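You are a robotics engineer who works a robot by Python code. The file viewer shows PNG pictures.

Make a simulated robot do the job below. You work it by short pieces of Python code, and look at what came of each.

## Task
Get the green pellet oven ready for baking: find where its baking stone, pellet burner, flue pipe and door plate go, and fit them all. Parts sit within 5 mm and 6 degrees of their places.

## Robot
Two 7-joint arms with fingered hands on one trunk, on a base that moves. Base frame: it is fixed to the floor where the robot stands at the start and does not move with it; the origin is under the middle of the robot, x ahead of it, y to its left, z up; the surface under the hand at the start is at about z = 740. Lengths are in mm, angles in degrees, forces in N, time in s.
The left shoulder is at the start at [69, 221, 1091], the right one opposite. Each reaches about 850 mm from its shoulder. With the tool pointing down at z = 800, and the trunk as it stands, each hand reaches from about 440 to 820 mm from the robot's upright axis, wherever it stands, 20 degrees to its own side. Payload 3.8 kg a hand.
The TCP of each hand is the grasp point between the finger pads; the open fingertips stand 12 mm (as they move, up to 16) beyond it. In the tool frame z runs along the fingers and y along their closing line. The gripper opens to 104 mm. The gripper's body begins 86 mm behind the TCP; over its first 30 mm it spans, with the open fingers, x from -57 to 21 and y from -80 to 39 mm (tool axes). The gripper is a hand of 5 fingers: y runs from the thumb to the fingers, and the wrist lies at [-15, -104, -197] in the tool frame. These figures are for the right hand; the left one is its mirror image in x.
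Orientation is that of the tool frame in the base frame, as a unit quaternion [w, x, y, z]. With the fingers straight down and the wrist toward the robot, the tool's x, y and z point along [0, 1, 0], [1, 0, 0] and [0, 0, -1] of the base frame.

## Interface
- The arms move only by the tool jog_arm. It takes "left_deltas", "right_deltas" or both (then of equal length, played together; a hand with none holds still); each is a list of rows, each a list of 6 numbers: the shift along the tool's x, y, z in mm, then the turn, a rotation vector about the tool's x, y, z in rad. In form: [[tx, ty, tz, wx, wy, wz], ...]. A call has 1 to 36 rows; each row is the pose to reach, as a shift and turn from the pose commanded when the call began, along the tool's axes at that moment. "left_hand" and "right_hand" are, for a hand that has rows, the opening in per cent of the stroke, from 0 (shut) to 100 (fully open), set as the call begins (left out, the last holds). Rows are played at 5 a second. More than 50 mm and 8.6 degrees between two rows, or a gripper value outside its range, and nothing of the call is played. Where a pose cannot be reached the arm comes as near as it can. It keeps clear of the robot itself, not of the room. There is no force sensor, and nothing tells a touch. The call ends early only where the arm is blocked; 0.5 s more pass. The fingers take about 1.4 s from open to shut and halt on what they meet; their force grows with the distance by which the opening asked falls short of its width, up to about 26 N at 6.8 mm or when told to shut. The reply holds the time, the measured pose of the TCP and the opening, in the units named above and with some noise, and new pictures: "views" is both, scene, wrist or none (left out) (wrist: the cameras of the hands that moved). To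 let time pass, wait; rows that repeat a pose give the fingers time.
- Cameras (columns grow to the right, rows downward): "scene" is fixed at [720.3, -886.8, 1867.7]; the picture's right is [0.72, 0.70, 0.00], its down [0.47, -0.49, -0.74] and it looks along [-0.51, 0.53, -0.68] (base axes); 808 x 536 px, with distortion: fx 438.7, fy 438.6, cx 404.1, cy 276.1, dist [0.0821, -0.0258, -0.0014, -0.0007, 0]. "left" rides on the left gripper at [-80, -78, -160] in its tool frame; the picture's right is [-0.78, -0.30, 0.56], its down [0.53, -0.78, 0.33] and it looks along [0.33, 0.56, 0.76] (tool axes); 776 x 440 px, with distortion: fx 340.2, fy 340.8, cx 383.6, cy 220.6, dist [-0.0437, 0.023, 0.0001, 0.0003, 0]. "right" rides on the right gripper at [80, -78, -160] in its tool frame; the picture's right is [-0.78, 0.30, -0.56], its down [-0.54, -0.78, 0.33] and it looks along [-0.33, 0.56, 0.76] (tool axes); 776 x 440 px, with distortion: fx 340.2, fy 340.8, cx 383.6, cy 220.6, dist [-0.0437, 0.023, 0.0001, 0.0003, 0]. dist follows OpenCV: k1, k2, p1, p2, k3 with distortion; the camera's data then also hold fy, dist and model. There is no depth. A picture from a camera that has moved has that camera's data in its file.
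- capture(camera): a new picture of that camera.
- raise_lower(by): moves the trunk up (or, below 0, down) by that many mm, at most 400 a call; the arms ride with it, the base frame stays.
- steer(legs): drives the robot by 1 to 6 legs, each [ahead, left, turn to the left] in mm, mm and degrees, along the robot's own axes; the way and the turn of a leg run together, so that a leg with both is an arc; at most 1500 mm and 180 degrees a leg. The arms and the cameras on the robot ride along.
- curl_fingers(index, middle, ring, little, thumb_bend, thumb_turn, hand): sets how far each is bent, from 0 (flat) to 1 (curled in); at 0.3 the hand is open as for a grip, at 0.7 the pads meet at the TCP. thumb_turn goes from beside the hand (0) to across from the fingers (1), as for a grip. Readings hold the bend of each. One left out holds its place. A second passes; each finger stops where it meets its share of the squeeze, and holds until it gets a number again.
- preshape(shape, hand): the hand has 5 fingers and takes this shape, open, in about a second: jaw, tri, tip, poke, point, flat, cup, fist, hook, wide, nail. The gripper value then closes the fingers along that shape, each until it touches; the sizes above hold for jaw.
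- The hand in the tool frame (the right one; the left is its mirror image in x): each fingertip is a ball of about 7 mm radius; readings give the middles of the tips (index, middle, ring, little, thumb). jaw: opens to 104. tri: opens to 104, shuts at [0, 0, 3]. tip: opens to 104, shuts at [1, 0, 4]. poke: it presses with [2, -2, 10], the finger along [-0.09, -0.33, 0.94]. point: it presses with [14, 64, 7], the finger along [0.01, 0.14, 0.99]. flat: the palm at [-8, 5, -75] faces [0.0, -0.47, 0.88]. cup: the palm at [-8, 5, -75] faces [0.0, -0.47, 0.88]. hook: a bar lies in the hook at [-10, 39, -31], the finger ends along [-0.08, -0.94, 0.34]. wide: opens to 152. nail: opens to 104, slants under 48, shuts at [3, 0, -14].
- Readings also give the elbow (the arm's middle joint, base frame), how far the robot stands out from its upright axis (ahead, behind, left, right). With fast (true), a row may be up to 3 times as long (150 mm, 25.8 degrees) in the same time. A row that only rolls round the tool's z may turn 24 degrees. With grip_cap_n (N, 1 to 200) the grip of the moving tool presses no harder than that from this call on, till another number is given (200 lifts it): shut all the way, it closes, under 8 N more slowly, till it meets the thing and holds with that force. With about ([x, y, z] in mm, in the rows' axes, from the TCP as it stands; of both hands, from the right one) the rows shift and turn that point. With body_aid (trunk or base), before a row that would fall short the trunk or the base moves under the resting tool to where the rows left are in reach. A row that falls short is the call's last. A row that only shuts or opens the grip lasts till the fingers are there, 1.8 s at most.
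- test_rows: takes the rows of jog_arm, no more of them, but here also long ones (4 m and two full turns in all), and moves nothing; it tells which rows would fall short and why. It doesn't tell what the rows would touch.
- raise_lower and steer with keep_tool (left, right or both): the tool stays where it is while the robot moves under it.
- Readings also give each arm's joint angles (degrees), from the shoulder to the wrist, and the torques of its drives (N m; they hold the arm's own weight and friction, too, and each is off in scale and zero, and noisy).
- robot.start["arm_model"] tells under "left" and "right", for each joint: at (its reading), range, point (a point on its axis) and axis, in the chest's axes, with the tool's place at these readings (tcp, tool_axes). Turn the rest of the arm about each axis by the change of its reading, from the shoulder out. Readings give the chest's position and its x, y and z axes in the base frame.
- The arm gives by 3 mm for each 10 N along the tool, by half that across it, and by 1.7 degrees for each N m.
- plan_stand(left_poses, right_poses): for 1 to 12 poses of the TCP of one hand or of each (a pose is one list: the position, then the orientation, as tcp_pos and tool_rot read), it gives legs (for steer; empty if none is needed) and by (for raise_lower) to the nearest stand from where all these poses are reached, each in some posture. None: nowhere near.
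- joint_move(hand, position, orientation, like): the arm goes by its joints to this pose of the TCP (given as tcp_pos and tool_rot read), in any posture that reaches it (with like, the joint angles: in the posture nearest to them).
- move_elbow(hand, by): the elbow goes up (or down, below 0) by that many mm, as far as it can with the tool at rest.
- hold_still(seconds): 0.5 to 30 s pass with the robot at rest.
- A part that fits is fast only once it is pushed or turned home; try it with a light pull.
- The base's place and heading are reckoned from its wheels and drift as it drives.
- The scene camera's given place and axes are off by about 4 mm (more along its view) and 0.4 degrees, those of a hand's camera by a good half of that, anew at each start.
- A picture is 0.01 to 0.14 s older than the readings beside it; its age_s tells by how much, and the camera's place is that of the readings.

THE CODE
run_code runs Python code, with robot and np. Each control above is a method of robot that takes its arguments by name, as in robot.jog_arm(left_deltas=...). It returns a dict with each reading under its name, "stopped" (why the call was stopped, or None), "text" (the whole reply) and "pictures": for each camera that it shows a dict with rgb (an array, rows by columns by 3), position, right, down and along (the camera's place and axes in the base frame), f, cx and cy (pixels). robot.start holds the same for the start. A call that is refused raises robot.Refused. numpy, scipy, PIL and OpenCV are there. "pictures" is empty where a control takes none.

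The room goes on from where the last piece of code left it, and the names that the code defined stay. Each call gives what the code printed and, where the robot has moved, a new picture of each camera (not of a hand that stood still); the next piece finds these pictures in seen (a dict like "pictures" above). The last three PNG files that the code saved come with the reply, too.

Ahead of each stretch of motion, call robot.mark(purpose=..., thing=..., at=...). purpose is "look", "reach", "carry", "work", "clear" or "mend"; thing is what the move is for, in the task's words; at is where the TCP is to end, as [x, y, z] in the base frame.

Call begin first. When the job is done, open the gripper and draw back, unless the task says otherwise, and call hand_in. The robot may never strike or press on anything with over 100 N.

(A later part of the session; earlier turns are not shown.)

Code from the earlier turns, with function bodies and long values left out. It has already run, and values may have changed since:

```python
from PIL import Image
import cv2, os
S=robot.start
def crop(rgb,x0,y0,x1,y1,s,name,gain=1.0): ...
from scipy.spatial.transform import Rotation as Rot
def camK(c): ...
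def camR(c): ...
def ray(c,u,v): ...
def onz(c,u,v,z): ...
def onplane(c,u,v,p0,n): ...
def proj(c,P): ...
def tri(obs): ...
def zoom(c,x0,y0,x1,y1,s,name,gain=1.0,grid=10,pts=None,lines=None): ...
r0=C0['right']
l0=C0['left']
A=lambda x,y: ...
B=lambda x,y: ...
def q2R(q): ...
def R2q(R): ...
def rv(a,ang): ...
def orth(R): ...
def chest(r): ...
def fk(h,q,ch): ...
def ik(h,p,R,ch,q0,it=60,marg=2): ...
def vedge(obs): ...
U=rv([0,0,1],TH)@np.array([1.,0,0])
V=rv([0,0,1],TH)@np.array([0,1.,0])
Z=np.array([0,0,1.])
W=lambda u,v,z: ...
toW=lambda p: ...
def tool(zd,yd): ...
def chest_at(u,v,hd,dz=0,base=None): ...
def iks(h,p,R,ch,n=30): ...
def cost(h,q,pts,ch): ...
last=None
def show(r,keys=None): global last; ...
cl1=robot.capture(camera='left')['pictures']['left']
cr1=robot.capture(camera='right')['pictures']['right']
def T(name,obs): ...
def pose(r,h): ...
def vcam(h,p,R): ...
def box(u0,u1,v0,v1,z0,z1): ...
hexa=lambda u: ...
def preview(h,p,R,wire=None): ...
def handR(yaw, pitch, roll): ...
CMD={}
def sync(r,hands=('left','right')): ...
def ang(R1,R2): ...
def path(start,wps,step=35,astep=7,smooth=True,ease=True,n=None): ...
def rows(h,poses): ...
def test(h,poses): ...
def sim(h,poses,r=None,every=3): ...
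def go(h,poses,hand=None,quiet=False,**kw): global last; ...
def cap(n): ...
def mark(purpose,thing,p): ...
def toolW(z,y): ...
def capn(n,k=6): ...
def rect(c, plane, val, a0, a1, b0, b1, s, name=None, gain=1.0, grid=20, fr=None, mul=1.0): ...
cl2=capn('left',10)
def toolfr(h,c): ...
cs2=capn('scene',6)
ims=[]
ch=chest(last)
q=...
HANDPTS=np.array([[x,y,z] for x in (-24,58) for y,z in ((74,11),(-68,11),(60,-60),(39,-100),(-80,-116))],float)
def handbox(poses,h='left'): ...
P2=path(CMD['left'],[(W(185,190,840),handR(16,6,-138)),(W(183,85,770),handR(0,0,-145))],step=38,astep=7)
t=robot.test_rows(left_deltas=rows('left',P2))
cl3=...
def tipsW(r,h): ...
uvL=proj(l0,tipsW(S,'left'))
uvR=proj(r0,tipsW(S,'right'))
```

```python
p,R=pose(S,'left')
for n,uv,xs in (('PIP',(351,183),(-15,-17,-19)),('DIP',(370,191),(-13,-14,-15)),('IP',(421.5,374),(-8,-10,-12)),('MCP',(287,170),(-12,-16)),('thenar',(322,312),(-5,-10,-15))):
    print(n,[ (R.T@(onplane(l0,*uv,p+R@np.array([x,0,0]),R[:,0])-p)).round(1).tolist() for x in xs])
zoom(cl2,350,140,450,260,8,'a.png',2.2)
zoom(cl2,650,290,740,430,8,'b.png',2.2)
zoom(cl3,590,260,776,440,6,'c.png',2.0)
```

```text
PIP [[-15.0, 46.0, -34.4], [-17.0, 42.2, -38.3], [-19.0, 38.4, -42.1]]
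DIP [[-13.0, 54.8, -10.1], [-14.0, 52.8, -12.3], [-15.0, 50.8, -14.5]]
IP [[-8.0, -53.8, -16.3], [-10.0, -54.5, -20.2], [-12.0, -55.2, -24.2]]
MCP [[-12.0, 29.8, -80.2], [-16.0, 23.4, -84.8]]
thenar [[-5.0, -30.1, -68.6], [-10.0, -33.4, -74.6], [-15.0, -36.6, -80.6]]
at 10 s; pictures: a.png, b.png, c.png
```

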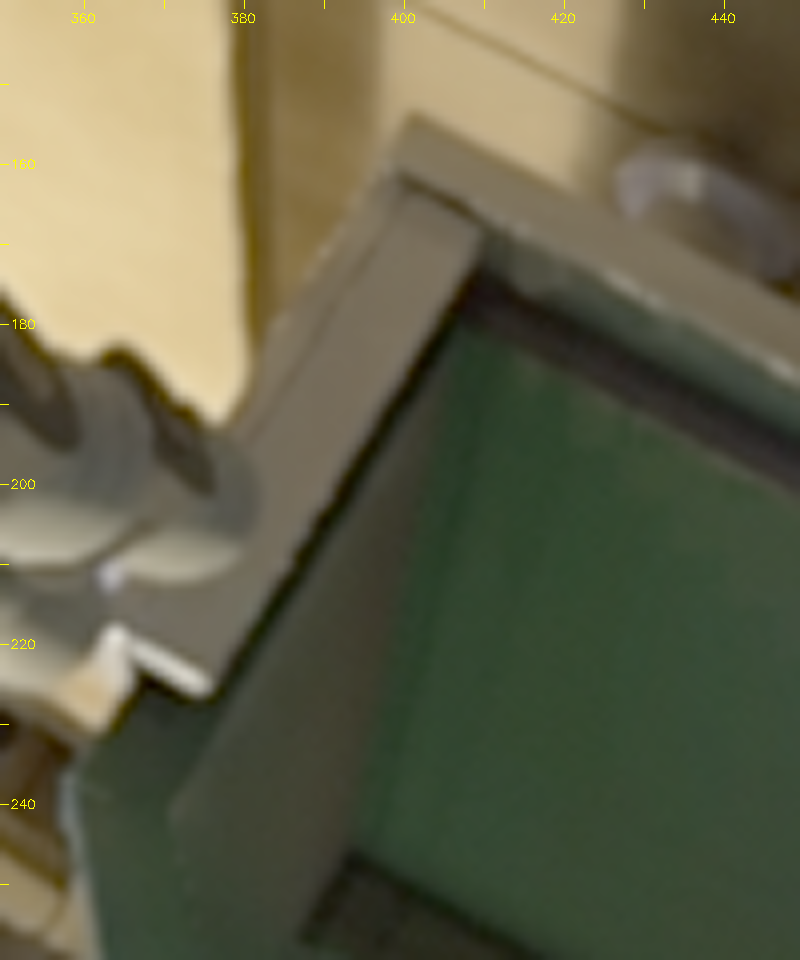

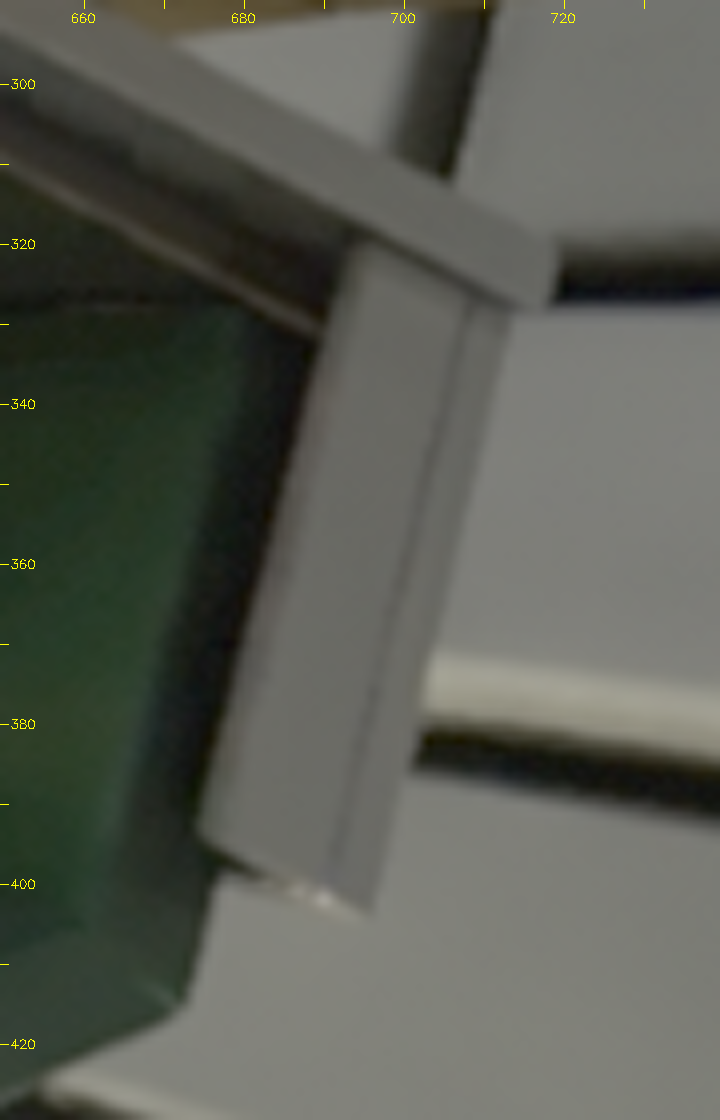

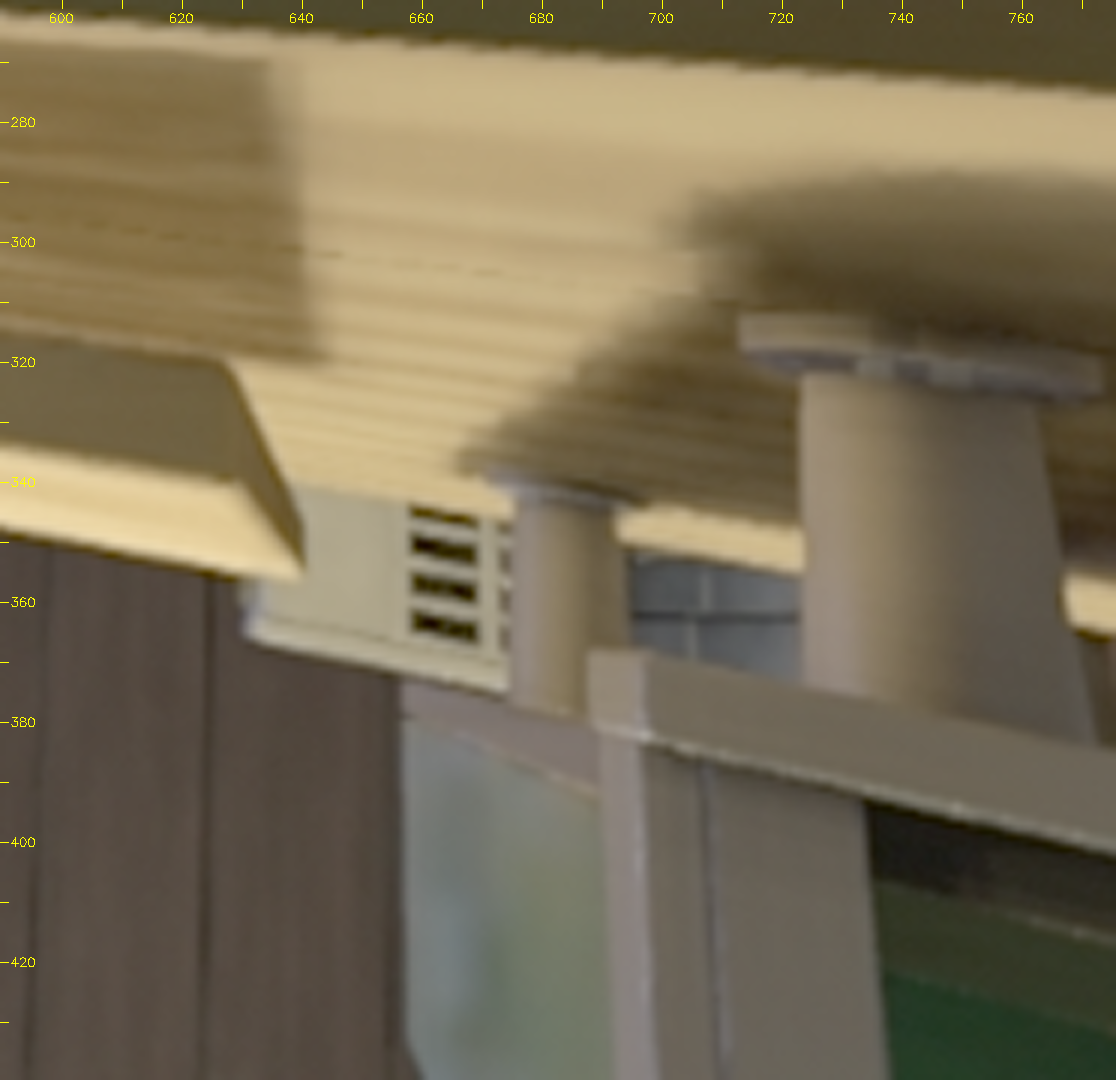

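```python
from scipy.optimize import least_squares
from scipy.ndimage import map_coordinates, gaussian_filter
PAR={}
def par(**k):
    for n,(v,s) in k.items(): PAR[n]=[float(v),float(v),float(s)]   # value, prior mean, sigma
par(ou=(317,20),ov=(379,20),oy=(0,3),w=(146,10),rw=(93,10),zr=(928,10),ze=(866,10),L=(375,20),zf=(795,10),wi=(137.5,10),zei=(864,10),lf=(18,6),lw=(153,10),zl=(788,10),zlb=(780,10),gf=(17,6),gi=(137,10),go=(152,10),zg=(853,10),h0=(283,20),h1=(353,20),hw=(59,10),cu=(78,20),cv=(0,.3),zc=(955,10),cr=(26,5),bar=(252,20),
    su=(383,20),sv=(68,20),sy=(2,3),sa=(125,10),sb=(131,10),sz=(773,10),st=(10,2),
    du=(690,20),dv=(36,20),dy=(0,3),dw=(143,10),dr=(93,10),dh1=(78,10),dh=(137,10),dz=(741,5),
    zt=(740,3),tu=(233,10),ty=(0,2),
    bu=(544,20),bv=(-179,20),by=(4,5),ba=(69,10),bb=(43,10),bz=(815,10))
for cn,sp,sr in (('left',2.,.2),('right',2.,.2),('scene',4.,.4)):
    for i in range(3): par(**{f'{cn}_t{i}':(0,sp*(1.5 if i==2 else 1)),f'{cn}_r{i}':(0,sr)})
def frame(u,v,yaw):
    Rz=rv(Z,yaw); return lambda a,b,z:W(u,v,z)+Rz@(U*a+V*b)
def model(P):
    M={};o=frame(P['ou'],P['ov'],P['oy'])
    for s,n in ((-1,'R'),(1,'L')):
        for a,e in ((0,'F'),(P['L'],'B')):
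            M['roof'+e+n]=o(a,s*P['rw'],P['zr']);M['eave'+e+n]=o(a,s*P['w'],P['ze'])
        M['ieave'+n]=o(0,s*P['wi'],P['zei']);M['floor'+n]=o(0,s*P['wi'],P['zf']);M['bar'+n]=o(P['bar'],s*P['wi'],P['zf'])
        M['ledgeT'+n]=o(-P['lf'],s*P['lw'],P['zl']);M['ledgeB'+n]=o(-P['lf'],s*P['lw'],P['zlb'])
        M['giB'+n]=o(-P['gf'],s*P['gi'],P['zl']);M['giT'+n]=o(-P['gf'],s*P['gi'],P['zg']);M['goT'+n]=o(-P['gf'],s*P['go'],P['zg']);M['goB'+n]=o(-P['gf'],s*P['go'],P['zl'])
        M['hF'+n]=o(P['h0'],s*P['hw'],P['zr']);M['hB'+n]=o(P['h1'],s*P['hw'],P['zr'])
        f=frame(P['su'],P['sv'],P['sy'])
        M['sN'+n]=f(-P['sa'],s*P['sb'],P['sz']);M['sF'+n]=f(P['sa'],s*P['sb'],P['sz']);M['sNb'+n]=f(-P['sa'],s*P['sb'],P['sz']-P['st'])
        f=frame(P['du'],P['dv'],P['dy'])
        M['dB'+n]=f(0,s*P['dw'],P['dz']);M['dE'+n]=f(-P['dh1'],s*P['dw'],P['dz']);M['dT'+n]=f(-P['dh'],s*P['dr'],P['dz'])
        f=frame(P['bu'],P['bv'],P['by'])
        M['bN'+n]=f(-P['ba'],s*P['bb'],P['bz']);M['bF'+n]=f(P['ba'],s*P['bb'],P['bz'])
    M['collar']=o(P['cu'],P['cv'],P['zc'])
    f=frame(P['tu'],150,P['ty']);M['tR']=f(0,-380,P['zt']);M['tL']=f(0,390,P['zt'])
    return M
VIEWS={}
def view(name,cam,c,stand):
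    VIEWS[name]=dict(cam=cam,c=c,stand=stand,pts=[],edges=[],meas=[])
    if cam!='scene':
        for i in range(3): par(**{f'{name}_t{i}':(0,.4),f'{name}_r{i}':(0,.08)})
def stand(k,s=5):
    par(**{f'st{k}_x':(0,s),f'st{k}_y':(0,s),f'st{k}_h':(0,s*.08)})
stand(0); stand(1,1e-3)
def corr(c,cam,P=None,stand=None,name=None):
    P=P or val(); R=camR(c); t=np.array([P[f'{cam}_t{i}'] for i in range(3)]); w=np.array([P[f'{cam}_r{i}'] for i in range(3)])
    if name and cam!='scene':
        t=t+np.array([P[f'{name}_t{i}'] for i in range(3)]); w=w+np.array([P[f'{name}_r{i}'] for i in range(3)])
    p=c['position']+R@t; R=R@Rot.from_rotvec(np.radians(w)).as_matrix()
    if stand is not None and cam!='scene':
        Rz=rv(Z,P[f'st{stand}_h']); p=Rz@p+np.array([P[f'st{stand}_x'],P[f'st{stand}_y'],0]); R=Rz@R
    d=dict(c); d.update(position=p,right=R[:,0],down=R[:,1],along=R[:,2]); return d
val=lambda:{k:v[0] for k,v in PAR.items()}
def vc(name,P=None): v=VIEWS[name]; return corr(v['c'],v['cam'],P,v['stand'],name)
def resid(P,verbose=False):
    M=model(P); out=[]
    for n,v in VIEWS.items():
        c=vc(n,P)
        if v['pts']:
            uv=proj(c,[M[a[0]] for a in v['pts']]); e=uv-np.array([a[1:3] for a in v['pts']])
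            out.append(e.ravel()/v.get('ps',1.0))
            if verbose: print(n,' '.join(f'{a[0]}({x:.1f},{y:.1f})' for a,(x,y) in zip(v['pts'],e)))
        if v['meas']:
            X=np.array([M[a]*(1-s)+M[b]*s for a,b,s,_,_ in v['meas']]); uv=proj(c,X)
            e=np.sum((uv-np.array([m[3] for m in v['meas']]))*np.array([m[4] for m in v['meas']]),1); out.append(e/0.8)
            if verbose:
                d={}
                for m,x in zip(v['meas'],e): d.setdefault(m[0]+'-'+m[1],[]).append(x)
                print('  E',n,' '.join(f'{k}:{np.median(x):.1f}' for k,x in d.items()))
    return np.concatenate(out)
def solve(keys=None,verbose=True):
    keys=keys or list(PAR); P0=val()
    def f(x):
        P=dict(P0); P.update(zip(keys,x)); r=resid(P); r=np.sign(r)*np.sqrt(2*(np.sqrt(1+r*r)-1))
        return np.r_[r,[(P[k]-PAR[k][1])/PAR[k][2] for k in keys]]
    s=least_squares(f,[P0[k] for k in keys],x_scale=[PAR[k][2] for k in keys],max_nfev=25)
    sd=np.sqrt(np.diag(np.linalg.inv(s.jac.T@s.jac)))
    for k,x in zip(keys,s.x): PAR[k][0]=float(x)
    if verbose:
        resid(val(),True); print(' '.join(f'{k}={x:.2f}±{d:.1f}' for k,x,d in zip(keys,s.x,sd) if k.split('_')[0] not in VIEWS))
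view('s','scene',cs2,None);view('l0','left',l0,0);view('r0','right',r0,0);view('l1','left',cl1,1);view('r1','right',cr1,1);view('l2','left',cl2,1);view('l3','left',cl3,1)
VIEWS['s']['pts']=[('sNL',523,303),('sFL',588.7,346.7),('sFR',536.5,394.7),('dBL',*B(1045,595)),('dBR',*B(738,897)),('dTL',*B(790,478)),('dEL',*B(915,497)),('dTR',*B(582,655)),('dER',*B(610,778)),('hBR',*A(768,548)),('hFR',*A(645,473)),('hBL',*A(877,452)),('hFL',*A(752,383)),('roofBR',*A(778,605)),('roofBL',*A(953,447)),('roofFL',599.5,245),('eaveBR',*A(683,722)),('bNR',*B(292,655)),('bFR',*B(511,846)),('bFL',*B(607,738)),('bNL',*B(395,562)),('collar',607.5,261)]
VIEWS['l0']['pts']=[('sFL',616,326),('dBL',561.7,192.5),('dTL',657,268),('dEL',587,241.5),('hBR',423,194.5),('hFR',439.3,249.3),('hBL',340.5,238),('roofBR',444.5,162.3),('eaveBR',504,164.5)]
VIEWS['r0']['pts']=[('sFR',214.5,280),('sFL',3,147),('dBL',155.7,96.7),('dBR',304,218.3),('dTL',105.3,174),('dEL',108.5,123.7),('dTR',226.3,262.5),('dER',278,253.7),('bNR',314,375.7),('bFR',357.7,282.7),('bFL',310.5,250.3),('bNL',254.3,342.7)]
VIEWS['l1']['pts']=[('sNL',631.5,386.3),('sFL',546.5,230),('sFR',724.5,147.7),('dBL',519.3,153),('dEL',534,183.5),('dTL',575,196.3),('dTR',699.7,142),('dER',713.5,99.5),('dBR',682,69.5),('collar',426.2,311.5),('roofFR',522,355),('goTR',583,353),('giTR',570.7,355.7)]
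VIEWS['r1']['pts']=[('sFL',131,118),('sFR',257,210),('sNR',163.4,327),('dEL',184,105.5),('dTL',183.8,139.3),('dTR',262.7,202.8),('dER',297,200),('dBR',315,178),('bFL',321,193.8)]
VIEWS['l2']['pts']=[('ledgeBR',401.2,153.8),('giBR',410,168),('giTR',376.3,225),('eaveFR',357.8,235.5),('ieaveR',371,241),('barR',393,246.5),('ledgeBL',719.5,319.5),('ledgeTL',717.5,327.8),('giBL',694.5,319),('giTL',674.5,393),('goTL',696,404),('eaveFL',672.7,415),('ieaveL',660.5,406),('floorL',680,327.5),('roofFR',373.5,321.5),('sNL',376,100)]
VIEWS['l3']['pts']=[('sNbL',627,319.5),('sNL',628.5,340.2),('sFL',640.3,356.3),('ledgeBR',697.5,368.5),('ledgeTR',698,383),('giBR',733.5,392.5)]
import time; t0=time.time(); solve(); print(time.time()-t0)
```

```text
s sNL(-0.2,-0.1) sFL(-0.2,-0.1) sFR(0.1,-0.3) dBL(0.6,-0.5) dBR(-0.1,-0.3) dTL(-1.1,-0.1) dEL(1.2,0.4) dTR(-0.1,-0.8) dER(0.1,0.3) hBR(0.0,0.3) hFR(-0.3,0.8) hBL(-0.0,-0.3) hFL(0.3,0.2) roofBR(0.3,0.5) roofBL(-0.3,-0.2) roofFL(0.1,-0.0) eaveBR(0.4,0.1) bNR(-0.8,-0.3) bFR(-0.0,0.4) bFL(1.2,0.1) bNL(-0.8,-0.7) collar(-0.3,0.3)
l0 sFL(-0.7,0.1) dBL(-0.6,-0.1) dTL(-0.2,-0.0) dEL(0.9,-0.1) hBR(-0.3,-0.1) hFR(0.2,0.1) hBL(0.4,0.1) roofBR(0.2,0.4) eaveBR(-0.2,0.0)
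r0 sFR(0.3,0.4) sFL(-0.1,-0.3) dBL(-0.7,-0.2) dBR(0.3,0.7) dTL(0.3,0.1) dEL(0.7,0.3) dTR(0.3,0.1) dER(-0.5,0.0) bNR(-0.1,-0.2) bFR(-0.3,0.4) bFL(-0.3,0.1) bNL(0.7,-0.3)
l1 sNL(0.1,-0.0) sFL(-0.9,0.0) sFR(-0.2,0.1) dBL(-0.4,0.3) dEL(0.6,0.2) dTL(-0.1,0.1) dTR(-0.0,0.2) dER(-0.0,0.2) dBR(0.0,-0.1) collar(-0.2,-0.0) roofFR(1.7,-0.6) goTR(0.4,-0.9) giTR(0.2,-0.3)
r1 sFL(-0.3,0.0) sFR(0.2,0.4) sNR(-0.7,0.1) dEL(-0.1,0.3) dTL(-0.0,-0.3) dTR(-0.0,-0.2) dER(-0.1,-0.2) dBR(0.5,-0.5) bFL(0.0,-0.1)
l2 ledgeBR(0.3,-1.3) giBR(0.8,0.2) giTR(-0.4,-0.3) eaveFR(0.3,0.0) ieaveR(-1.3,-0.3) barR(0.3,-0.1) ledgeBL(-0.1,0.1) ledgeTL(-0.2,0.4) giBL(0.3,-0.1) giTL(0.9,-0.1) goTL(-0.5,0.2) eaveFL(0.3,0.1) ieaveL(-1.4,-0.4) floorL(0.4,0.2) roofFR(0.3,2.7) sNL(-0.8,0.8)
l3 sNbL(0.8,0.1) sNL(-1.1,-0.4) sFL(-0.4,-0.8) ledgeBR(-0.2,0.4) ledgeTR(-0.0,0.6) giBR(0.7,-0.7)
ou=313.60±1.7 ov=377.55±0.8 oy=-0.25±0.2 w=146.45±0.8 rw=95.19±0.8 zr=926.78±1.6 ze=867.84±1.5 L=380.11±1.7 zf=798.02±1.8 wi=134.96±0.9 zei=866.70±1.5 lf=14.16±1.2 lw=150.84±0.7 zl=789.34±1.4 zlb=781.53±1.5 gf=9.99±1.1 gi=136.21±0.6 go=151.76±1.0 zg=853.64±1.5 h0=287.63±1.7 h1=356.49±1.7 hw=59.91±0.8 cu=79.52±1.6 cv=-0.00±0.3 zc=957.50±2.9 cr=26.00±5.0 bar=258.24±7.7 su=382.30±1.7 sv=68.15±0.9 sy=2.10±0.1 sa=124.91±0.6 sb=131.01±0.5 sz=774.94±1.5 st=10.55±0.7 du=687.18±2.3 dv=38.85±1.2 dy=-0.59±0.2 dw=145.08±0.6 dr=95.21±0.6 dh1=78.75±1.0 dh=136.39±1.0 dz=740.80±1.9 zt=740.00±3.0 tu=233.00±10.0 ty=0.00±2.0 bu=541.47±2.1 bv=-179.17±1.6 by=3.18±0.5 ba=69.94±0.7 bb=43.35±0.7 bz=816.87±2.4 left_t0=0.79±1.1 left_r0=-0.02±0.1 left_t1=0.75±1.2 left_r1=-0.09±0.1 left_t2=2.27±1.5 left_r2=-0.18±0.1 right_t0=0.18±1.6 right_r0=-0.08±0.1 right_t1=1.17±1.5 right_r1=-0.04±0.1 right_t2=-0.09±2.0 right_r2=-0.02±0.1 scene_t0=-0.51±3.4 scene_r0=0.24±0.2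 scene_t1=-1.14±3.6 scene_r1=0.01±0.1 scene_t2=-1.04±4.6 scene_r2=0.23±0.2 st0_x=0.72±1.2 st0_y=-0.47±2.1 st0_h=0.06±0.2 st1_x=0.00±0.0 st1_y=0.00±0.0 st1_h=0.00±0.0
4.685815095901489
at 10 s; pictures: none, as the robot has not moved
```

```python
def handmask(cam):
    m=np.zeros((440,776),np.uint8)
    poly=np.array([[0,285],[80,292],[200,190],[270,148],[345,165],[390,190],[385,215],[350,260],[385,320],[452,375],[452,420],[400,420],[330,385],[260,345],[190,440],[0,440]])
    if cam=='right': poly=np.c_[768-poly[:,0],poly[:,1]]; poly[poly[:,0]>760,0]=776
    cv2.fillPoly(m,[poly.astype(np.int32)],1); return m
def measure(name,edges=None,w=2.5,n=14,mask=None):
    v=VIEWS[name]; 
    if edges is not None: v['edges']=edges
    c=vc(name); M=model(val()); im=gaussian_filter(np.sqrt(np.asarray(v['c']['rgb'],np.float32)/255),(.6,.6,0)); H,Wd=im.shape[:2]
    mk=mask if mask is not None else v.get('mask', handmask(v['cam']) if v['cam']!='scene' else np.zeros((H,Wd),np.uint8))
    v['meas']=[]
    for e in v['edges']:
        a,b=e[:2]; s0,s1=(e[2],e[3]) if len(e)>2 else (.08,.92)
        for s in np.linspace(s0,s1,n):
            X=M[a]*(1-s)+M[b]*s; d=(M[b]-M[a]); d/=np.linalg.norm(d)
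            q=(X-c['position'])@camR(c)
            if q[2]<20 or np.hypot(q[0],q[1])>1.45*q[2]: continue
            uv,uv2=proj(c,[X,X+d]); t=uv2-uv; t/=np.linalg.norm(t); nn=np.array([-t[1],t[0]])
            if not(5<uv[0]<Wd-5 and 5<uv[1]<H-5) or mk[int(uv[1]),int(uv[0])]: continue
            o=np.arange(-w-.5,w+.51,.125); pr=0
            for k in (-1.5,-.5,.5,1.5):
                Q=uv+o[:,None]*nn+k*t; pr=pr+np.stack([map_coordinates(im[...,j],[Q[:,1],Q[:,0]],order=1) for j in range(3)],1)/4
            g=np.linalg.norm(pr[8:]-pr[:-8],axis=1); oo=o[4:-4]; i=g.argmax()
            if i==0 or i==len(g)-1 or g[i]<.012: continue
            sel=(g>.7*g[i])&(np.abs(oo-oo[i])<1.2); off=(oo[sel]*(g[sel]-.7*g[i])).sum()/(g[sel]-.7*g[i]).sum()
            v['meas'].append((a,b,s,uv+off*nn,nn))
def E(s): return [tuple(float(y) if y[0] in '.01' else y for y in x.split('-')) for x in s.split()]
DOOR='dBL-dBR dBL-dEL dEL-dTL dTL-dTR dTR-dER dER-dBR '
measure('s',E('sFL-sFR sNL-sFL dBL-dBR dBL-dEL dTL-dTR dER-dBR roofFL-roofBL hFL-hFR hBL-hBR hFR-hBR bNR-bFR bFL-bFR'))
measure('l0',E(DOOR+'sFL-sFR hBL-hBR hFR-hBR hFL-hFR roofBL-roofBR roofBR-eaveBR'))
measure('r0',E(DOOR+'sFL-sFR sFR-sNR bNL-bFL bNL-bNR bFL-bFR bNR-bFR'))
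measure('l1',E(DOOR+'sFL-sFR sNL-sFL sNL-sNR hBL-hBR hFR-hBR hFL-hFR roofBL-roofBR roofBR-eaveBR roofFL-roofFR tL-tR ledgeTL-ledgeTR'),w=3.5)
measure('r1',E(DOOR+'sFL-sFR sNL-sFL sNL-sNR sFR-sNR tL-tR'),w=3.5)
measure('l2',E('sNL-sNR sNL-sFL sNbL-sNbR ledgeBL-ledgeBR giBR-giTR giBL-giTL goBL-goTL floorL-floorR barL-barR eaveFR-roofFR eaveFL-roofFL tL-tR'),w=3.5)
measure('l3',E('sNL-sNR sFL-sFR sNbL-sNbR ledgeBL-ledgeBR ledgeTL-ledgeTR giBR-giTR tL-tR'),w=4)
for k in ('zt',): PAR[k][2]=3
solve()
for n in VIEWS: measure(n,w=2)
solve()
def overlay(name,box_,s,fn,gain=2.0,extra=None):
    c=vc(name); M=model(val()); L=[proj(c,np.linspace(M[e[0]],M[e[1]],10)) for e in VIEWS[name]['edges']+(extra or [])]
    zoom(c,*box_,s,fn,gain,lines=L)
overlay('l2',(130,0,776,440),2.2,'a.png'); overlay('l3',(280,200,776,440),3,'b.png')
```

```text
s sNL(0.2,0.0) sFL(0.2,0.1) sFR(0.2,0.2) dBL(0.7,-0.5) dBR(-0.1,-0.5) dTL(-1.0,-0.2) dEL(1.2,0.4) dTR(-0.0,-1.0) dER(0.1,0.0) hBR(-0.3,0.1) hFR(-0.4,0.5) hBL(-0.0,-0.4) hFL(0.5,0.0) roofBR(0.9,0.6) roofBL(0.4,0.4) roofFL(0.5,-0.2) eaveBR(0.2,0.8) bNR(-0.9,-0.6) bFR(-0.1,0.3) bFL(1.3,0.0) bNL(-0.8,-1.0) collar(-0.1,0.5)
  E s sFL-sFR:0.0 sNL-sFL:0.1 dBL-dBR:-0.3 dBL-dEL:-0.1 dTL-dTR:0.4 dER-dBR:-0.0 roofFL-roofBL:0.1 hFL-hFR:0.1 hBL-hBR:0.0 hFR-hBR:-0.0 bNR-bFR:-0.1 bFL-bFR:-0.1
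l0 sFL(-2.2,-0.3) dBL(-1.2,-0.1) dTL(-0.4,-0.1) dEL(0.5,-0.1) hBR(-0.3,-0.2) hFR(0.0,0.0) hBL(-0.2,0.1) roofBR(-0.9,-0.8) eaveBR(0.2,-0.4)
  E l0 dBL-dBR:0.1 dBL-dEL:-0.1 dEL-dTL:-0.0 dTL-dTR:-0.0 sFL-sFR:0.1 hBL-hBR:0.4 hFR-hBR:-0.1 hFL-hFR:-0.0 roofBL-roofBR:0.1 roofBR-eaveBR:-0.1
r0 sFR(0.9,0.3) sFL(-0.4,-0.7) dBL(-0.7,-0.3) dBR(0.2,0.6) dTL(0.0,0.2) dEL(0.5,0.3) dTR(-0.1,0.1) dER(-0.8,0.0) bNR(-0.4,0.6) bFR(-0.2,0.6) bFL(-0.4,-0.1) bNL(0.0,0.0)
  E r0 dBL-dBR:0.1 dBL-dEL:-0.1 dEL-dTL:-0.0 dTL-dTR:-0.1 dTR-dER:-0.0 dER-dBR:-0.0 sFL-sFR:-0.0 sFR-sNR:0.0 bNL-bFL:0.1 bNL-bNR:-0.1 bFL-bFR:0.1 bNR-bFR:0.0
l1 sNL(-0.3,-0.1) sFL(-1.5,0.2) sFR(-0.5,-0.3) dBL(-0.4,0.2) dEL(0.6,0.3) dTL(-0.0,0.1) dTR(-0.3,0.3) dER(-0.3,0.3) dBR(-0.4,-0.1) collar(-0.3,0.1) roofFR(0.3,0.5) goTR(1.0,-1.5) giTR(-0.2,-0.7)
  E l1 dBL-dBR:0.1 dBL-dEL:0.1 dEL-dTL:0.1 dTL-dTR:-0.1 dTR-dER:0.1 dER-dBR:-0.0 sFL-sFR:-0.0 sNL-sFL:0.0 sNL-sNR:-0.2 hBL-hBR:-0.3 hFR-hBR:0.1 hFL-hFR:-0.0 roofBL-roofBR:0.5 roofBR-eaveBR:-0.2 roofFL-roofFR:-0.1 tL-tR:0.3 ledgeTL-ledgeTR:0.2
r1 sFL(-0.5,-0.2) sFR(0.4,0.5) sNR(-0.6,0.2) dEL(-0.1,0.4) dTL(-0.1,-0.2) dTR(-0.4,-0.1) dER(-0.4,-0.0) dBR(0.4,-0.3) bFL(-0.2,0.1)
  E r1 dBL-dBR:-0.1 dBL-dEL:0.2 dEL-dTL:-0.0 dTL-dTR:-0.0 dTR-dER:-0.0 dER-dBR:0.2 sFL-sFR:0.1 sNL-sFL:0.0 sNL-sNR:-0.0 sFR-sNR:0.0 tL-tR:-0.1
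l2 ledgeBR(0.6,-1.1) giBR(0.9,0.6) giTR(-0.1,-0.2) eaveFR(0.3,0.4) ieaveR(-1.0,-0.3) barR(0.8,-1.4) ledgeBL(-1.2,-0.1) ledgeTL(-1.3,0.3) giBL(-1.0,-0.0) giTL(-0.2,-0.6) goTL(-0.2,0.5) eaveFL(0.5,0.8) ieaveL(-1.1,-0.3) floorL(1.0,-1.1) roofFR(-0.2,6.3) sNL(-0.6,1.8)
  E l2 sNL-sNR:-0.1 sNL-sFL:0.2 sNbL-sNbR:0.4 ledgeBL-ledgeBR:0.1 giBR-giTR:0.0 giBL-giTL:-0.1 goBL-goTL:0.0 floorL-floorR:-0.5 barL-barR:-0.0 eaveFR-roofFR:-1.4 eaveFL-roofFL:-0.2 tL-tR:-0.3
l3 sNbL(0.7,0.3) sNL(-1.3,0.2) sFL(0.2,0.6) ledgeBR(-0.6,0.2) ledgeTR(-0.5,0.6) giBR(-0.1,-0.7)
  E l3 sNL-sNR:-0.1 sFL-sFR:0.4 sNbL-sNbR:-2.0 ledgeBL-ledgeBR:-0.2 ledgeTL-ledgeTR:0.2 giBR-giTR:-0.2 tL-tR:0.3
ou=313.03±1.2 ov=377.73±0.6 oy=-0.49±0.1 w=146.21±0.6 rw=94.17±0.6 zr=929.18±1.2 ze=868.02±1.2 L=381.18±0.9 zf=796.54±1.2 wi=134.73±0.7 zei=866.43±1.3 lf=12.71±0.5 lw=150.79±0.5 zl=788.94±1.2 zlb=780.99±1.2 gf=8.27±0.5 gi=136.19±0.4 go=152.94±0.6 zg=853.09±1.3 h0=287.11±0.7 h1=355.53±0.9 hw=59.92±0.4 cu=79.76±1.4 cv=-0.01±0.3 zc=957.83±2.7 cr=26.00±5.0 bar=252.19±2.5 su=382.87±1.3 sv=68.33±0.7 sy=2.19±0.1 sa=124.96±0.2 sb=131.49±0.3 sz=774.94±1.2 st=10.76±0.2 du=686.82±1.6 dv=39.28±0.9 dy=-0.58±0.1 dw=144.63±0.3 dr=94.75±0.3 dh1=78.91±0.4 dh=136.49±0.4 dz=742.16±1.3 zt=738.26±1.2 tu=232.47±1.2 ty=-0.46±0.1 bu=541.06±1.5 bv=-178.44±1.1 by=3.09±0.2 ba=70.21±0.3 bb=43.51±0.2 bz=817.62±1.5 left_t0=1.36±0.8 left_r0=0.11±0.1 left_t1=1.36±0.9 left_r1=-0.13±0.1 left_t2=1.96±1.3 left_r2=-0.22±0.1 right_t0=0.52±1.4 right_r0=0.04±0.1 right_t1=1.40±1.3 right_r1=-0.05±0.1 right_t2=0.45±1.6 right_r2=-0.08±0.1 scene_t0=1.26±2.9 scene_r0=0.19±0.1 scene_t1=-2.53±3.3 scene_r1=-0.09±0.1 scene_t2=-1.65±3.7 scene_r2=0.15±0.1 st0_x=0.26±0.9 st0_y=0.67±1.2 st0_h=-0.01±0.1 st1_x=0.00±0.0 st1_y=-0.00±0.0 st1_h=-0.00±0.0
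s sNL(0.2,0.1) sFL(0.2,0.1) sFR(0.2,0.2) dBL(0.7,-0.5) dBR(-0.1,-0.5) dTL(-1.0,-0.2) dEL(1.2,0.4) dTR(-0.0,-1.0) dER(0.0,0.0) hBR(-0.3,0.1) hFR(-0.4,0.5) hBL(-0.0,-0.4) hFL(0.5,0.0) roofBR(0.9,0.5) roofBL(0.4,0.3) roofFL(0.5,-0.2) eaveBR(0.2,0.8) bNR(-0.9,-0.6) bFR(-0.1,0.3) bFL(1.3,-0.0) bNL(-0.8,-1.0) collar(-0.1,0.5)
  E s sFL-sFR:0.0 sNL-sFL:0.1 dBL-dBR:-0.3 dBL-dEL:-0.1 dTL-dTR:0.4 dER-dBR:-0.0 roofFL-roofBL:0.1 hFL-hFR:0.1 hBL-hBR:0.0 hFR-hBR:-0.0 bNR-bFR:-0.1 bFL-bFR:-0.1
l0 sFL(-2.2,-0.3) dBL(-1.2,-0.1) dTL(-0.4,-0.1) dEL(0.5,-0.1) hBR(-0.3,-0.2) hFR(0.0,0.0) hBL(-0.2,0.1) roofBR(-1.0,-0.8) eaveBR(0.2,-0.5)
  E l0 dBL-dBR:0.1 dBL-dEL:-0.1 dEL-dTL:-0.0 dTL-dTR:-0.0 sFL-sFR:0.1 hBL-hBR:0.4 hFR-hBR:-0.1 hFL-hFR:-0.0 roofBL-roofBR:0.1 roofBR-eaveBR:-0.1
r0 sFR(0.9,0.3) sFL(-0.4,-0.7) dBL(-0.7,-0.3) dBR(0.2,0.6) dTL(0.0,0.2) dEL(0.5,0.3) dTR(-0.2,0.0) dER(-0.8,0.0) bNR(-0.4,0.6) bFR(-0.2,0.5) bFL(-0.4,-0.1) bNL(0.0,0.0)
  E r0 dBL-dBR:0.1 dBL-dEL:-0.1 dEL-dTL:-0.0 dTL-dTR:-0.1 dTR-dER:-0.0 dER-dBR:-0.1 sFL-sFR:-0.0 sFR-sNR:0.0 bNL-bFL:0.1 bNL-bNR:-0.1 bFL-bFR:0.1 bNR-bFR:0.0
l1 sNL(-0.3,-0.0) sFL(-1.5,0.2) sFR(-0.5,-0.3) dBL(-0.4,0.3) dEL(0.6,0.3) dTL(-0.0,0.1) dTR(-0.3,0.3) dER(-0.3,0.3) dBR(-0.4,-0.1) collar(-0.3,0.1) roofFR(0.3,0.4) goTR(1.0,-1.6) giTR(-0.2,-0.8)
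  E l1 dBL-dBR:0.0 dBL-dEL:0.1 dEL-dTL:0.1 dTL-dTR:-0.1 dTR-dER:0.1 dER-dBR:-0.0 sFL-sFR:-0.0 sNL-sFL:0.0 sNL-sNR:-0.2 hBL-hBR:-0.3 hFR-hBR:0.1 hFL-hFR:-0.0 roofBL-roofBR:0.5 roofBR-eaveBR:-0.1 roofFL-roofFR:-0.1 tL-tR:0.3 ledgeTL-ledgeTR:0.2
r1 sFL(-0.5,-0.2) sFR(0.4,0.6) sNR(-0.6,0.3) dEL(-0.1,0.4) dTL(-0.1,-0.2) dTR(-0.4,-0.1) dER(-0.4,0.0) dBR(0.4,-0.3) bFL(-0.2,0.0)
  E r1 dBL-dBR:-0.1 dBL-dEL:0.2 dEL-dTL:-0.1 dTL-dTR:-0.0 dTR-dER:-0.0 dER-dBR:0.2 sFL-sFR:0.1 sNL-sFL:0.0 sNL-sNR:-0.0 sFR-sNR:0.0 tL-tR:0.0
l2 ledgeBR(0.6,-1.0) giBR(0.9,0.7) giTR(-0.1,-0.1) eaveFR(0.3,0.4) ieaveR(-1.0,-0.3) barR(0.7,-1.4) ledgeBL(-1.2,-0.1) ledgeTL(-1.3,0.3) giBL(-1.0,-0.1) giTL(-0.2,-0.6) goTL(-0.2,0.5) eaveFL(0.6,0.8) ieaveL(-1.0,-0.4) floorL(1.1,-1.3) roofFR(-0.1,6.4) sNL(-0.6,1.7)
  E l2 sNL-sNR:-0.0 sNL-sFL:0.2 sNbL-sNbR:0.2 ledgeBL-ledgeBR:0.0 giBR-giTR:0.0 giBL-giTL:-0.2 goBL-goTL:0.0 floorL-floorR:-0.5 barL-barR:0.0 eaveFR-roofFR:-1.4 eaveFL-roofFL:-0.1 tL-tR:-0.3
l3 sNbL(0.7,0.5) sNL(-1.2,0.1) sFL(0.1,0.5) ledgeBR(-0.7,0.3) ledgeTR(-0.5,0.6) giBR(-0.1,-0.7)
  E l3 sNL-sNR:-0.1 sFL-sFR:0.4 sNbL-sNbR:-0.2 ledgeBL-ledgeBR:-0.3 ledgeTL-ledgeTR:0.2 giBR-giTR:-0.2 tL-tR:0.3
ou=313.01±1.2 ov=377.70±0.6 oy=-0.50±0.1 w=146.23±0.6 rw=94.12±0.6 zr=929.24±1.2 ze=868.14±1.3 L=381.09±0.9 zf=796.50±1.2 wi=134.73±0.7 zei=866.52±1.3 lf=12.71±0.5 lw=150.79±0.5 zl=789.07±1.2 zlb=781.14±1.2 gf=8.23±0.5 gi=136.19±0.4 go=152.95±0.6 zg=853.20±1.3 h0=287.05±0.7 h1=355.46±0.9 hw=59.93±0.4 cu=79.74±1.4 cv=-0.01±0.3 zc=957.94±2.7 cr=26.00±5.0 bar=252.42±2.5 su=382.65±1.3 sv=68.29±0.7 sy=2.17±0.1 sa=124.96±0.2 sb=131.51±0.3 sz=774.95±1.2 st=10.57±0.2 du=686.56±1.6 dv=39.14±0.9 dy=-0.60±0.1 dw=144.63±0.3 dr=94.75±0.3 dh1=78.91±0.4 dh=136.47±0.4 dz=742.21±1.3 zt=738.27±1.2 tu=232.30±1.2 ty=-0.53±0.1 bu=540.79±1.5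 bv=-178.54±1.1 by=3.10±0.2 ba=70.23±0.3 bb=43.50±0.2 bz=817.74±1.5 left_t0=1.29±0.8 left_r0=0.13±0.1 left_t1=1.40±0.9 left_r1=-0.11±0.1 left_t2=1.95±1.3 left_r2=-0.18±0.1 right_t0=0.55±1.4 right_r0=0.02±0.1 right_t1=1.49±1.3 right_r1=-0.05±0.1 right_t2=0.33±1.6 right_r2=-0.07±0.1 scene_t0=1.17±2.9 scene_r0=0.20±0.1 scene_t1=-2.55±3.3 scene_r1=-0.09±0.1 scene_t2=-1.65±3.7 scene_r2=0.17±0.1 st0_x=0.18±0.9 st0_y=0.53±1.2 st0_h=-0.01±0.1 st1_x=0.00±0.0 st1_y=-0.00±0.0 st1_h=-0.00±0.0
at 10 s; pictures: a.png, b.png
```

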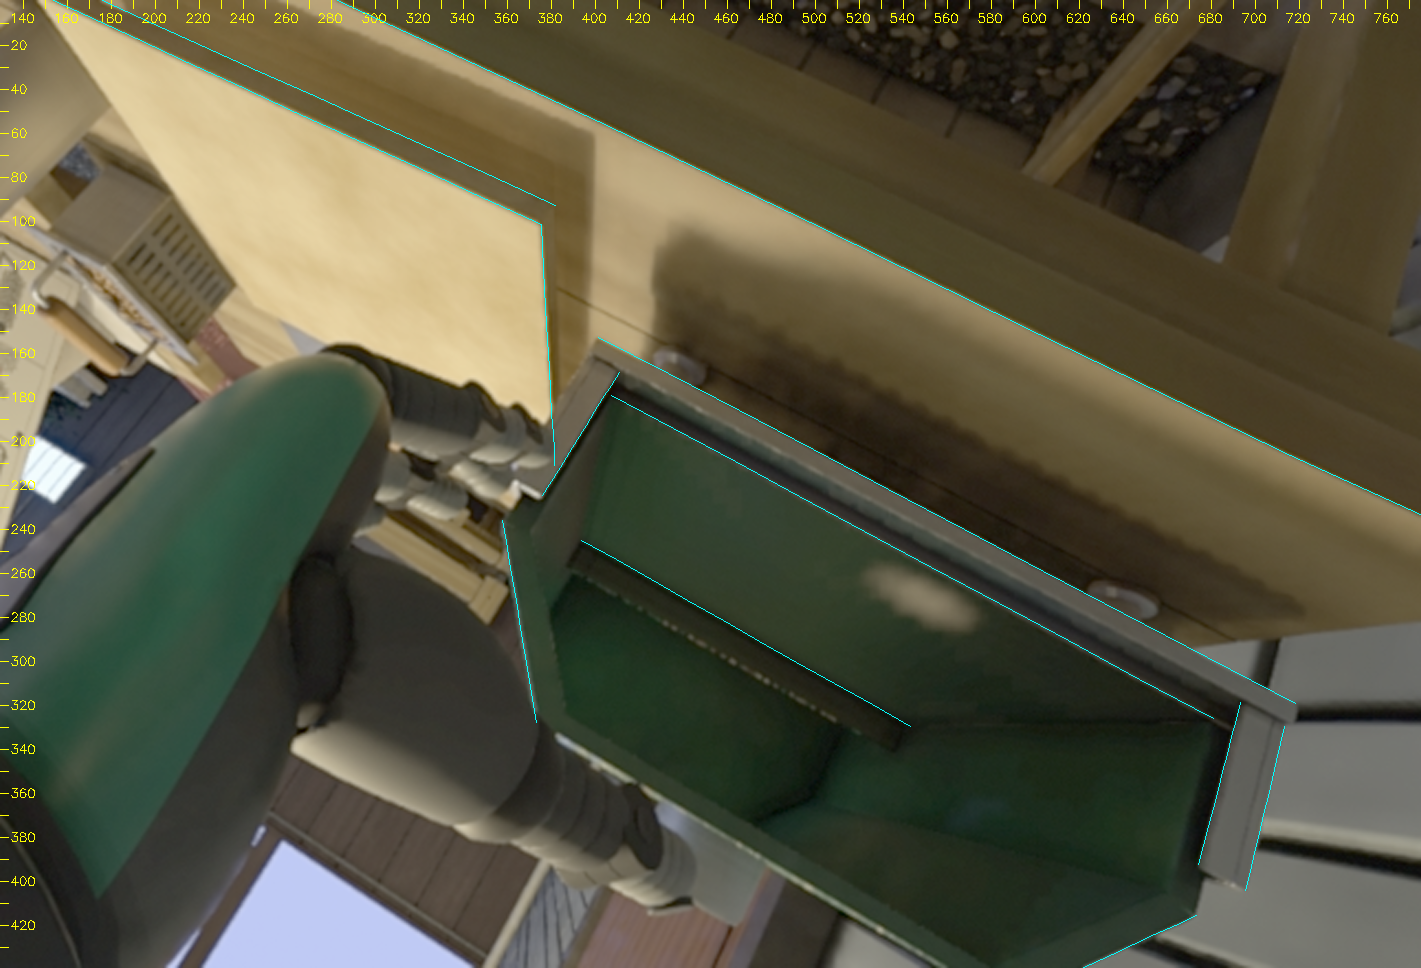

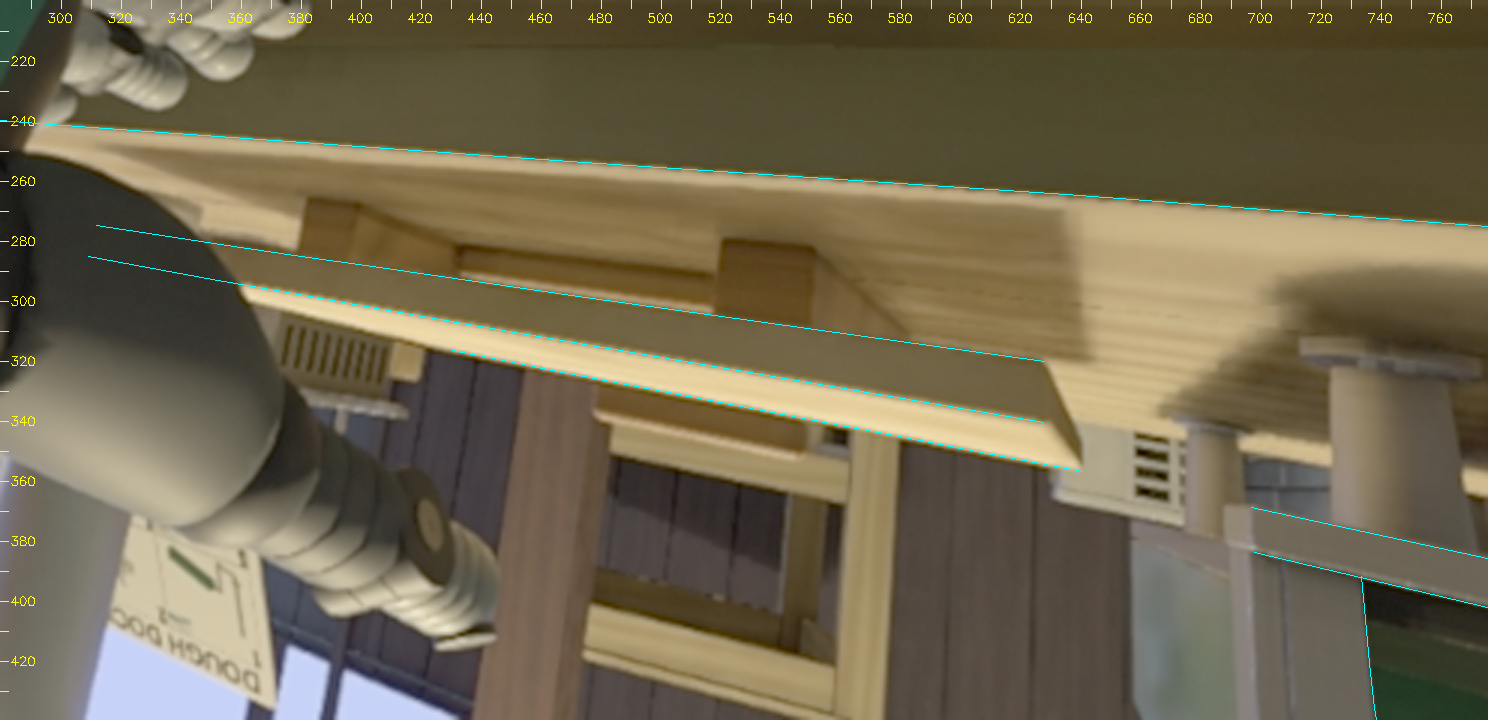

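```python
P=val(); sF=frame(P['su'],P['sv'],P['sy']); oF=frame(P['ou'],P['ov'],P['oy'])
def stonepose(cu,cv,yaw,zb,pitch=-8,depth=52,off=20):
    # hand pose for a level stone with centre (cu,cv), underside zb
    return frame(cu,cv,yaw)(-125+depth,off,zb+9),handR(yaw,pitch,180)
def corners(cu,cv,yaw): 
    f=frame(cu,cv,yaw); return [toW(f(a,b,0))[:2].round().tolist() for a,b in ((125,131.5),(125,-131.5),(-125,131.5))]
seq=[(sF(-125-30,20,768),handR(P['sy'],9,180)),(sF(-125+52,20,768),handR(P['sy'],9,180)),stonepose(P['su'],P['sv'],P['sy'],803)]
for cu,cv,yaw in ((300,80,-10),(215,110,-16),(150,170,-14),(150,270,-7),(165,378,-.5),(345,377.5,-.5)):
    seq.append(stonepose(cu,cv,yaw,803)); print(corners(cu,cv,yaw))
sim('left',seq,every=1); test('left',seq)
```

```text
[[446.0, 188.0], [400.0, -71.0], [200.0, 231.0]]
[[371.0, 202.0], [299.0, -51.0], [131.0, 271.0]]
[[303.0, 267.0], [239.0, 12.0], [61.0, 328.0]]
[[290.0, 385.0], [258.0, 124.0], [42.0, 416.0]]
[[291.0, 508.0], [289.0, 245.0], [41.0, 511.0]]
[[471.0, 508.0], [469.0, 245.0], [221.0, 510.0]]
0 [227.   82.4 768. ] [ 30.9  31.1 -84.6  99.5 -14.  -64.1 -93.1] 0.0 elbow [ -84.8  338.3 1017.7] wrist [ 49.2  60.6 902.1]
1 [308.9  85.5 768. ] [ 37.7  24.6 -81.6  85.7  -5.8 -56.6 -98.5] 0.0 elbow [ -46.2  312.4 1025. ] wrist [131.1  63.7 902.1]
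2 [308.9  85.5 812. ] [ 33.9  26.2 -82.3  88.5 -30.5 -57.7 -84.9] 0.0 elbow [ -63.7  317.6 1016.9] wrist [ 99.8  62.5 888. ]
3 [231.6 112.4 812. ] [ 29.9  43.8 -86.9 104.6 -39.2 -49.4 -81.8] 0.0 elbow [-112.2  390.2 1045.2] wrist [ 22.3 134.  888. ]
4 [150.3 149.3 812. ] [ 23.7  58.2 -90.1 114.1 -54.2 -45.5 -72.8] 0.0 elbow [-161.6  436.  1082.9] wrist [-55.6 192.7 888. ]
5 [ 84.  207.1 812. ] [ 16.7  69.3 -92.1 117.8 -68.4 -48.9 -59.8] 0.0 elbow [-198.6  461.6 1122.7] wrist [-123.3  243.2  888. ]
6 [ 80.  298.7 812. ] [ 16.   77.5 -91.1 114.9 -72.7 -49.5 -46. ] 0.0 elbow [-210.4  476.2 1160.4] wrist [-130.2  309.4  888. ]
7 [ 92.2 398.6 812. ] [ 17.7  82.9 -89.3 107.5 -75.6 -46.6 -31.3] 0.0 elbow [-214.8  483.2 1187.1] wrist [-117.8  385.4  888. ]
8 [272.2 398.1 812. ] [ 32.   66.  -79.3  89.6 -57.4 -25.1 -46.4] 0.0 elbow [-152.6  459.8 1126.2] wrist [ 62.2 384.9 888. ]
9 rows: every row is in reach
left fingertips at the last pose, as now bent (base frame): [[330.0, 365.0, 756.0], [329.0, 348.0, 756.0], [323.0, 332.0, 754.0], [302.0, 320.0, 754.0], [312.0, 362.0, 872.0]]
at 10 s; pictures: scene
```

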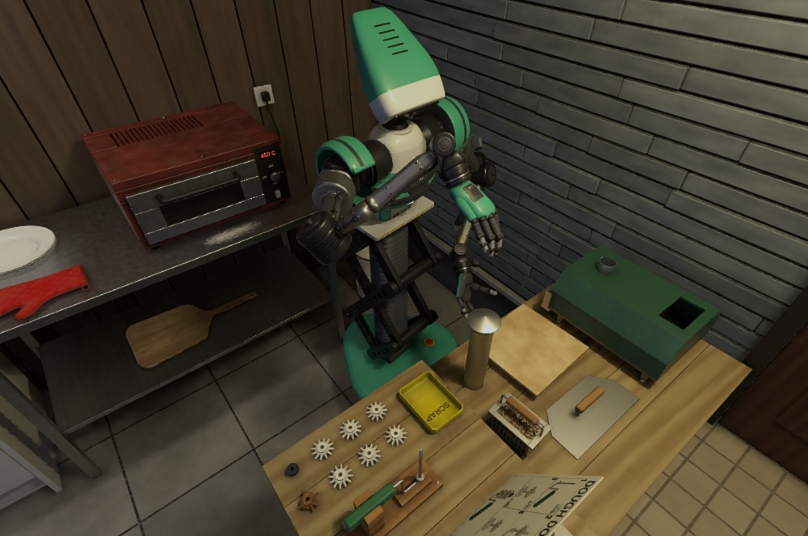

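```python
Rpk=handR(P['sy'],9,180)
pre=sF(-125-42,20,776)
P3=path(CMD['left'],[(pre,Rpk)],step=20,astep=6.5)
mark('reach','baking stone',sF(-125+52,20,776))
r=go('left',P3,hand=27)
print(r['left_fingertips'],r['left_bend']); print(np.array([toW(a) for a in tipsW(r,'left')]))
cl4=capn('left',8); cr4=capn('right',4)
zoom(cl4,230,100,700,440,3,'a.png',2.0)
```

```text
left t 12.0 stopped None tcpW [212.7  83.8 777.1] err [-2.3  1.9  1.1] angerr [-0.  0.  0.] open 27.7
   q [27.9, 32.6, -82.8, 103.4, -15.8, -66.1, -94.4] tq [7.61, 0.05, 3.94, 6.28, -0.64, 0.16, 0.07] elbow [ -98.7  345.3 1015.7] out [537.0, 349.0, 418.0, 515.0]
[[-6.0, 17.9, 2.1], [11.8, 19.2, 3.9], [26.7, 22.0, -0.7], [42.1, 24.1, -11.4], [-0.1, -18.1, 2.1]] [0.63, 0.61, 0.59, 0.59, 0.6, 1.0]
[[211.7  89.8 759.1]
 [214.   72.  757.5]
 [209.6  57.  755.5]
 [199.3  41.2 755.1]
 [217.6  84.1 794.6]]
at 12 s; pictures: scene, left, a.png
```

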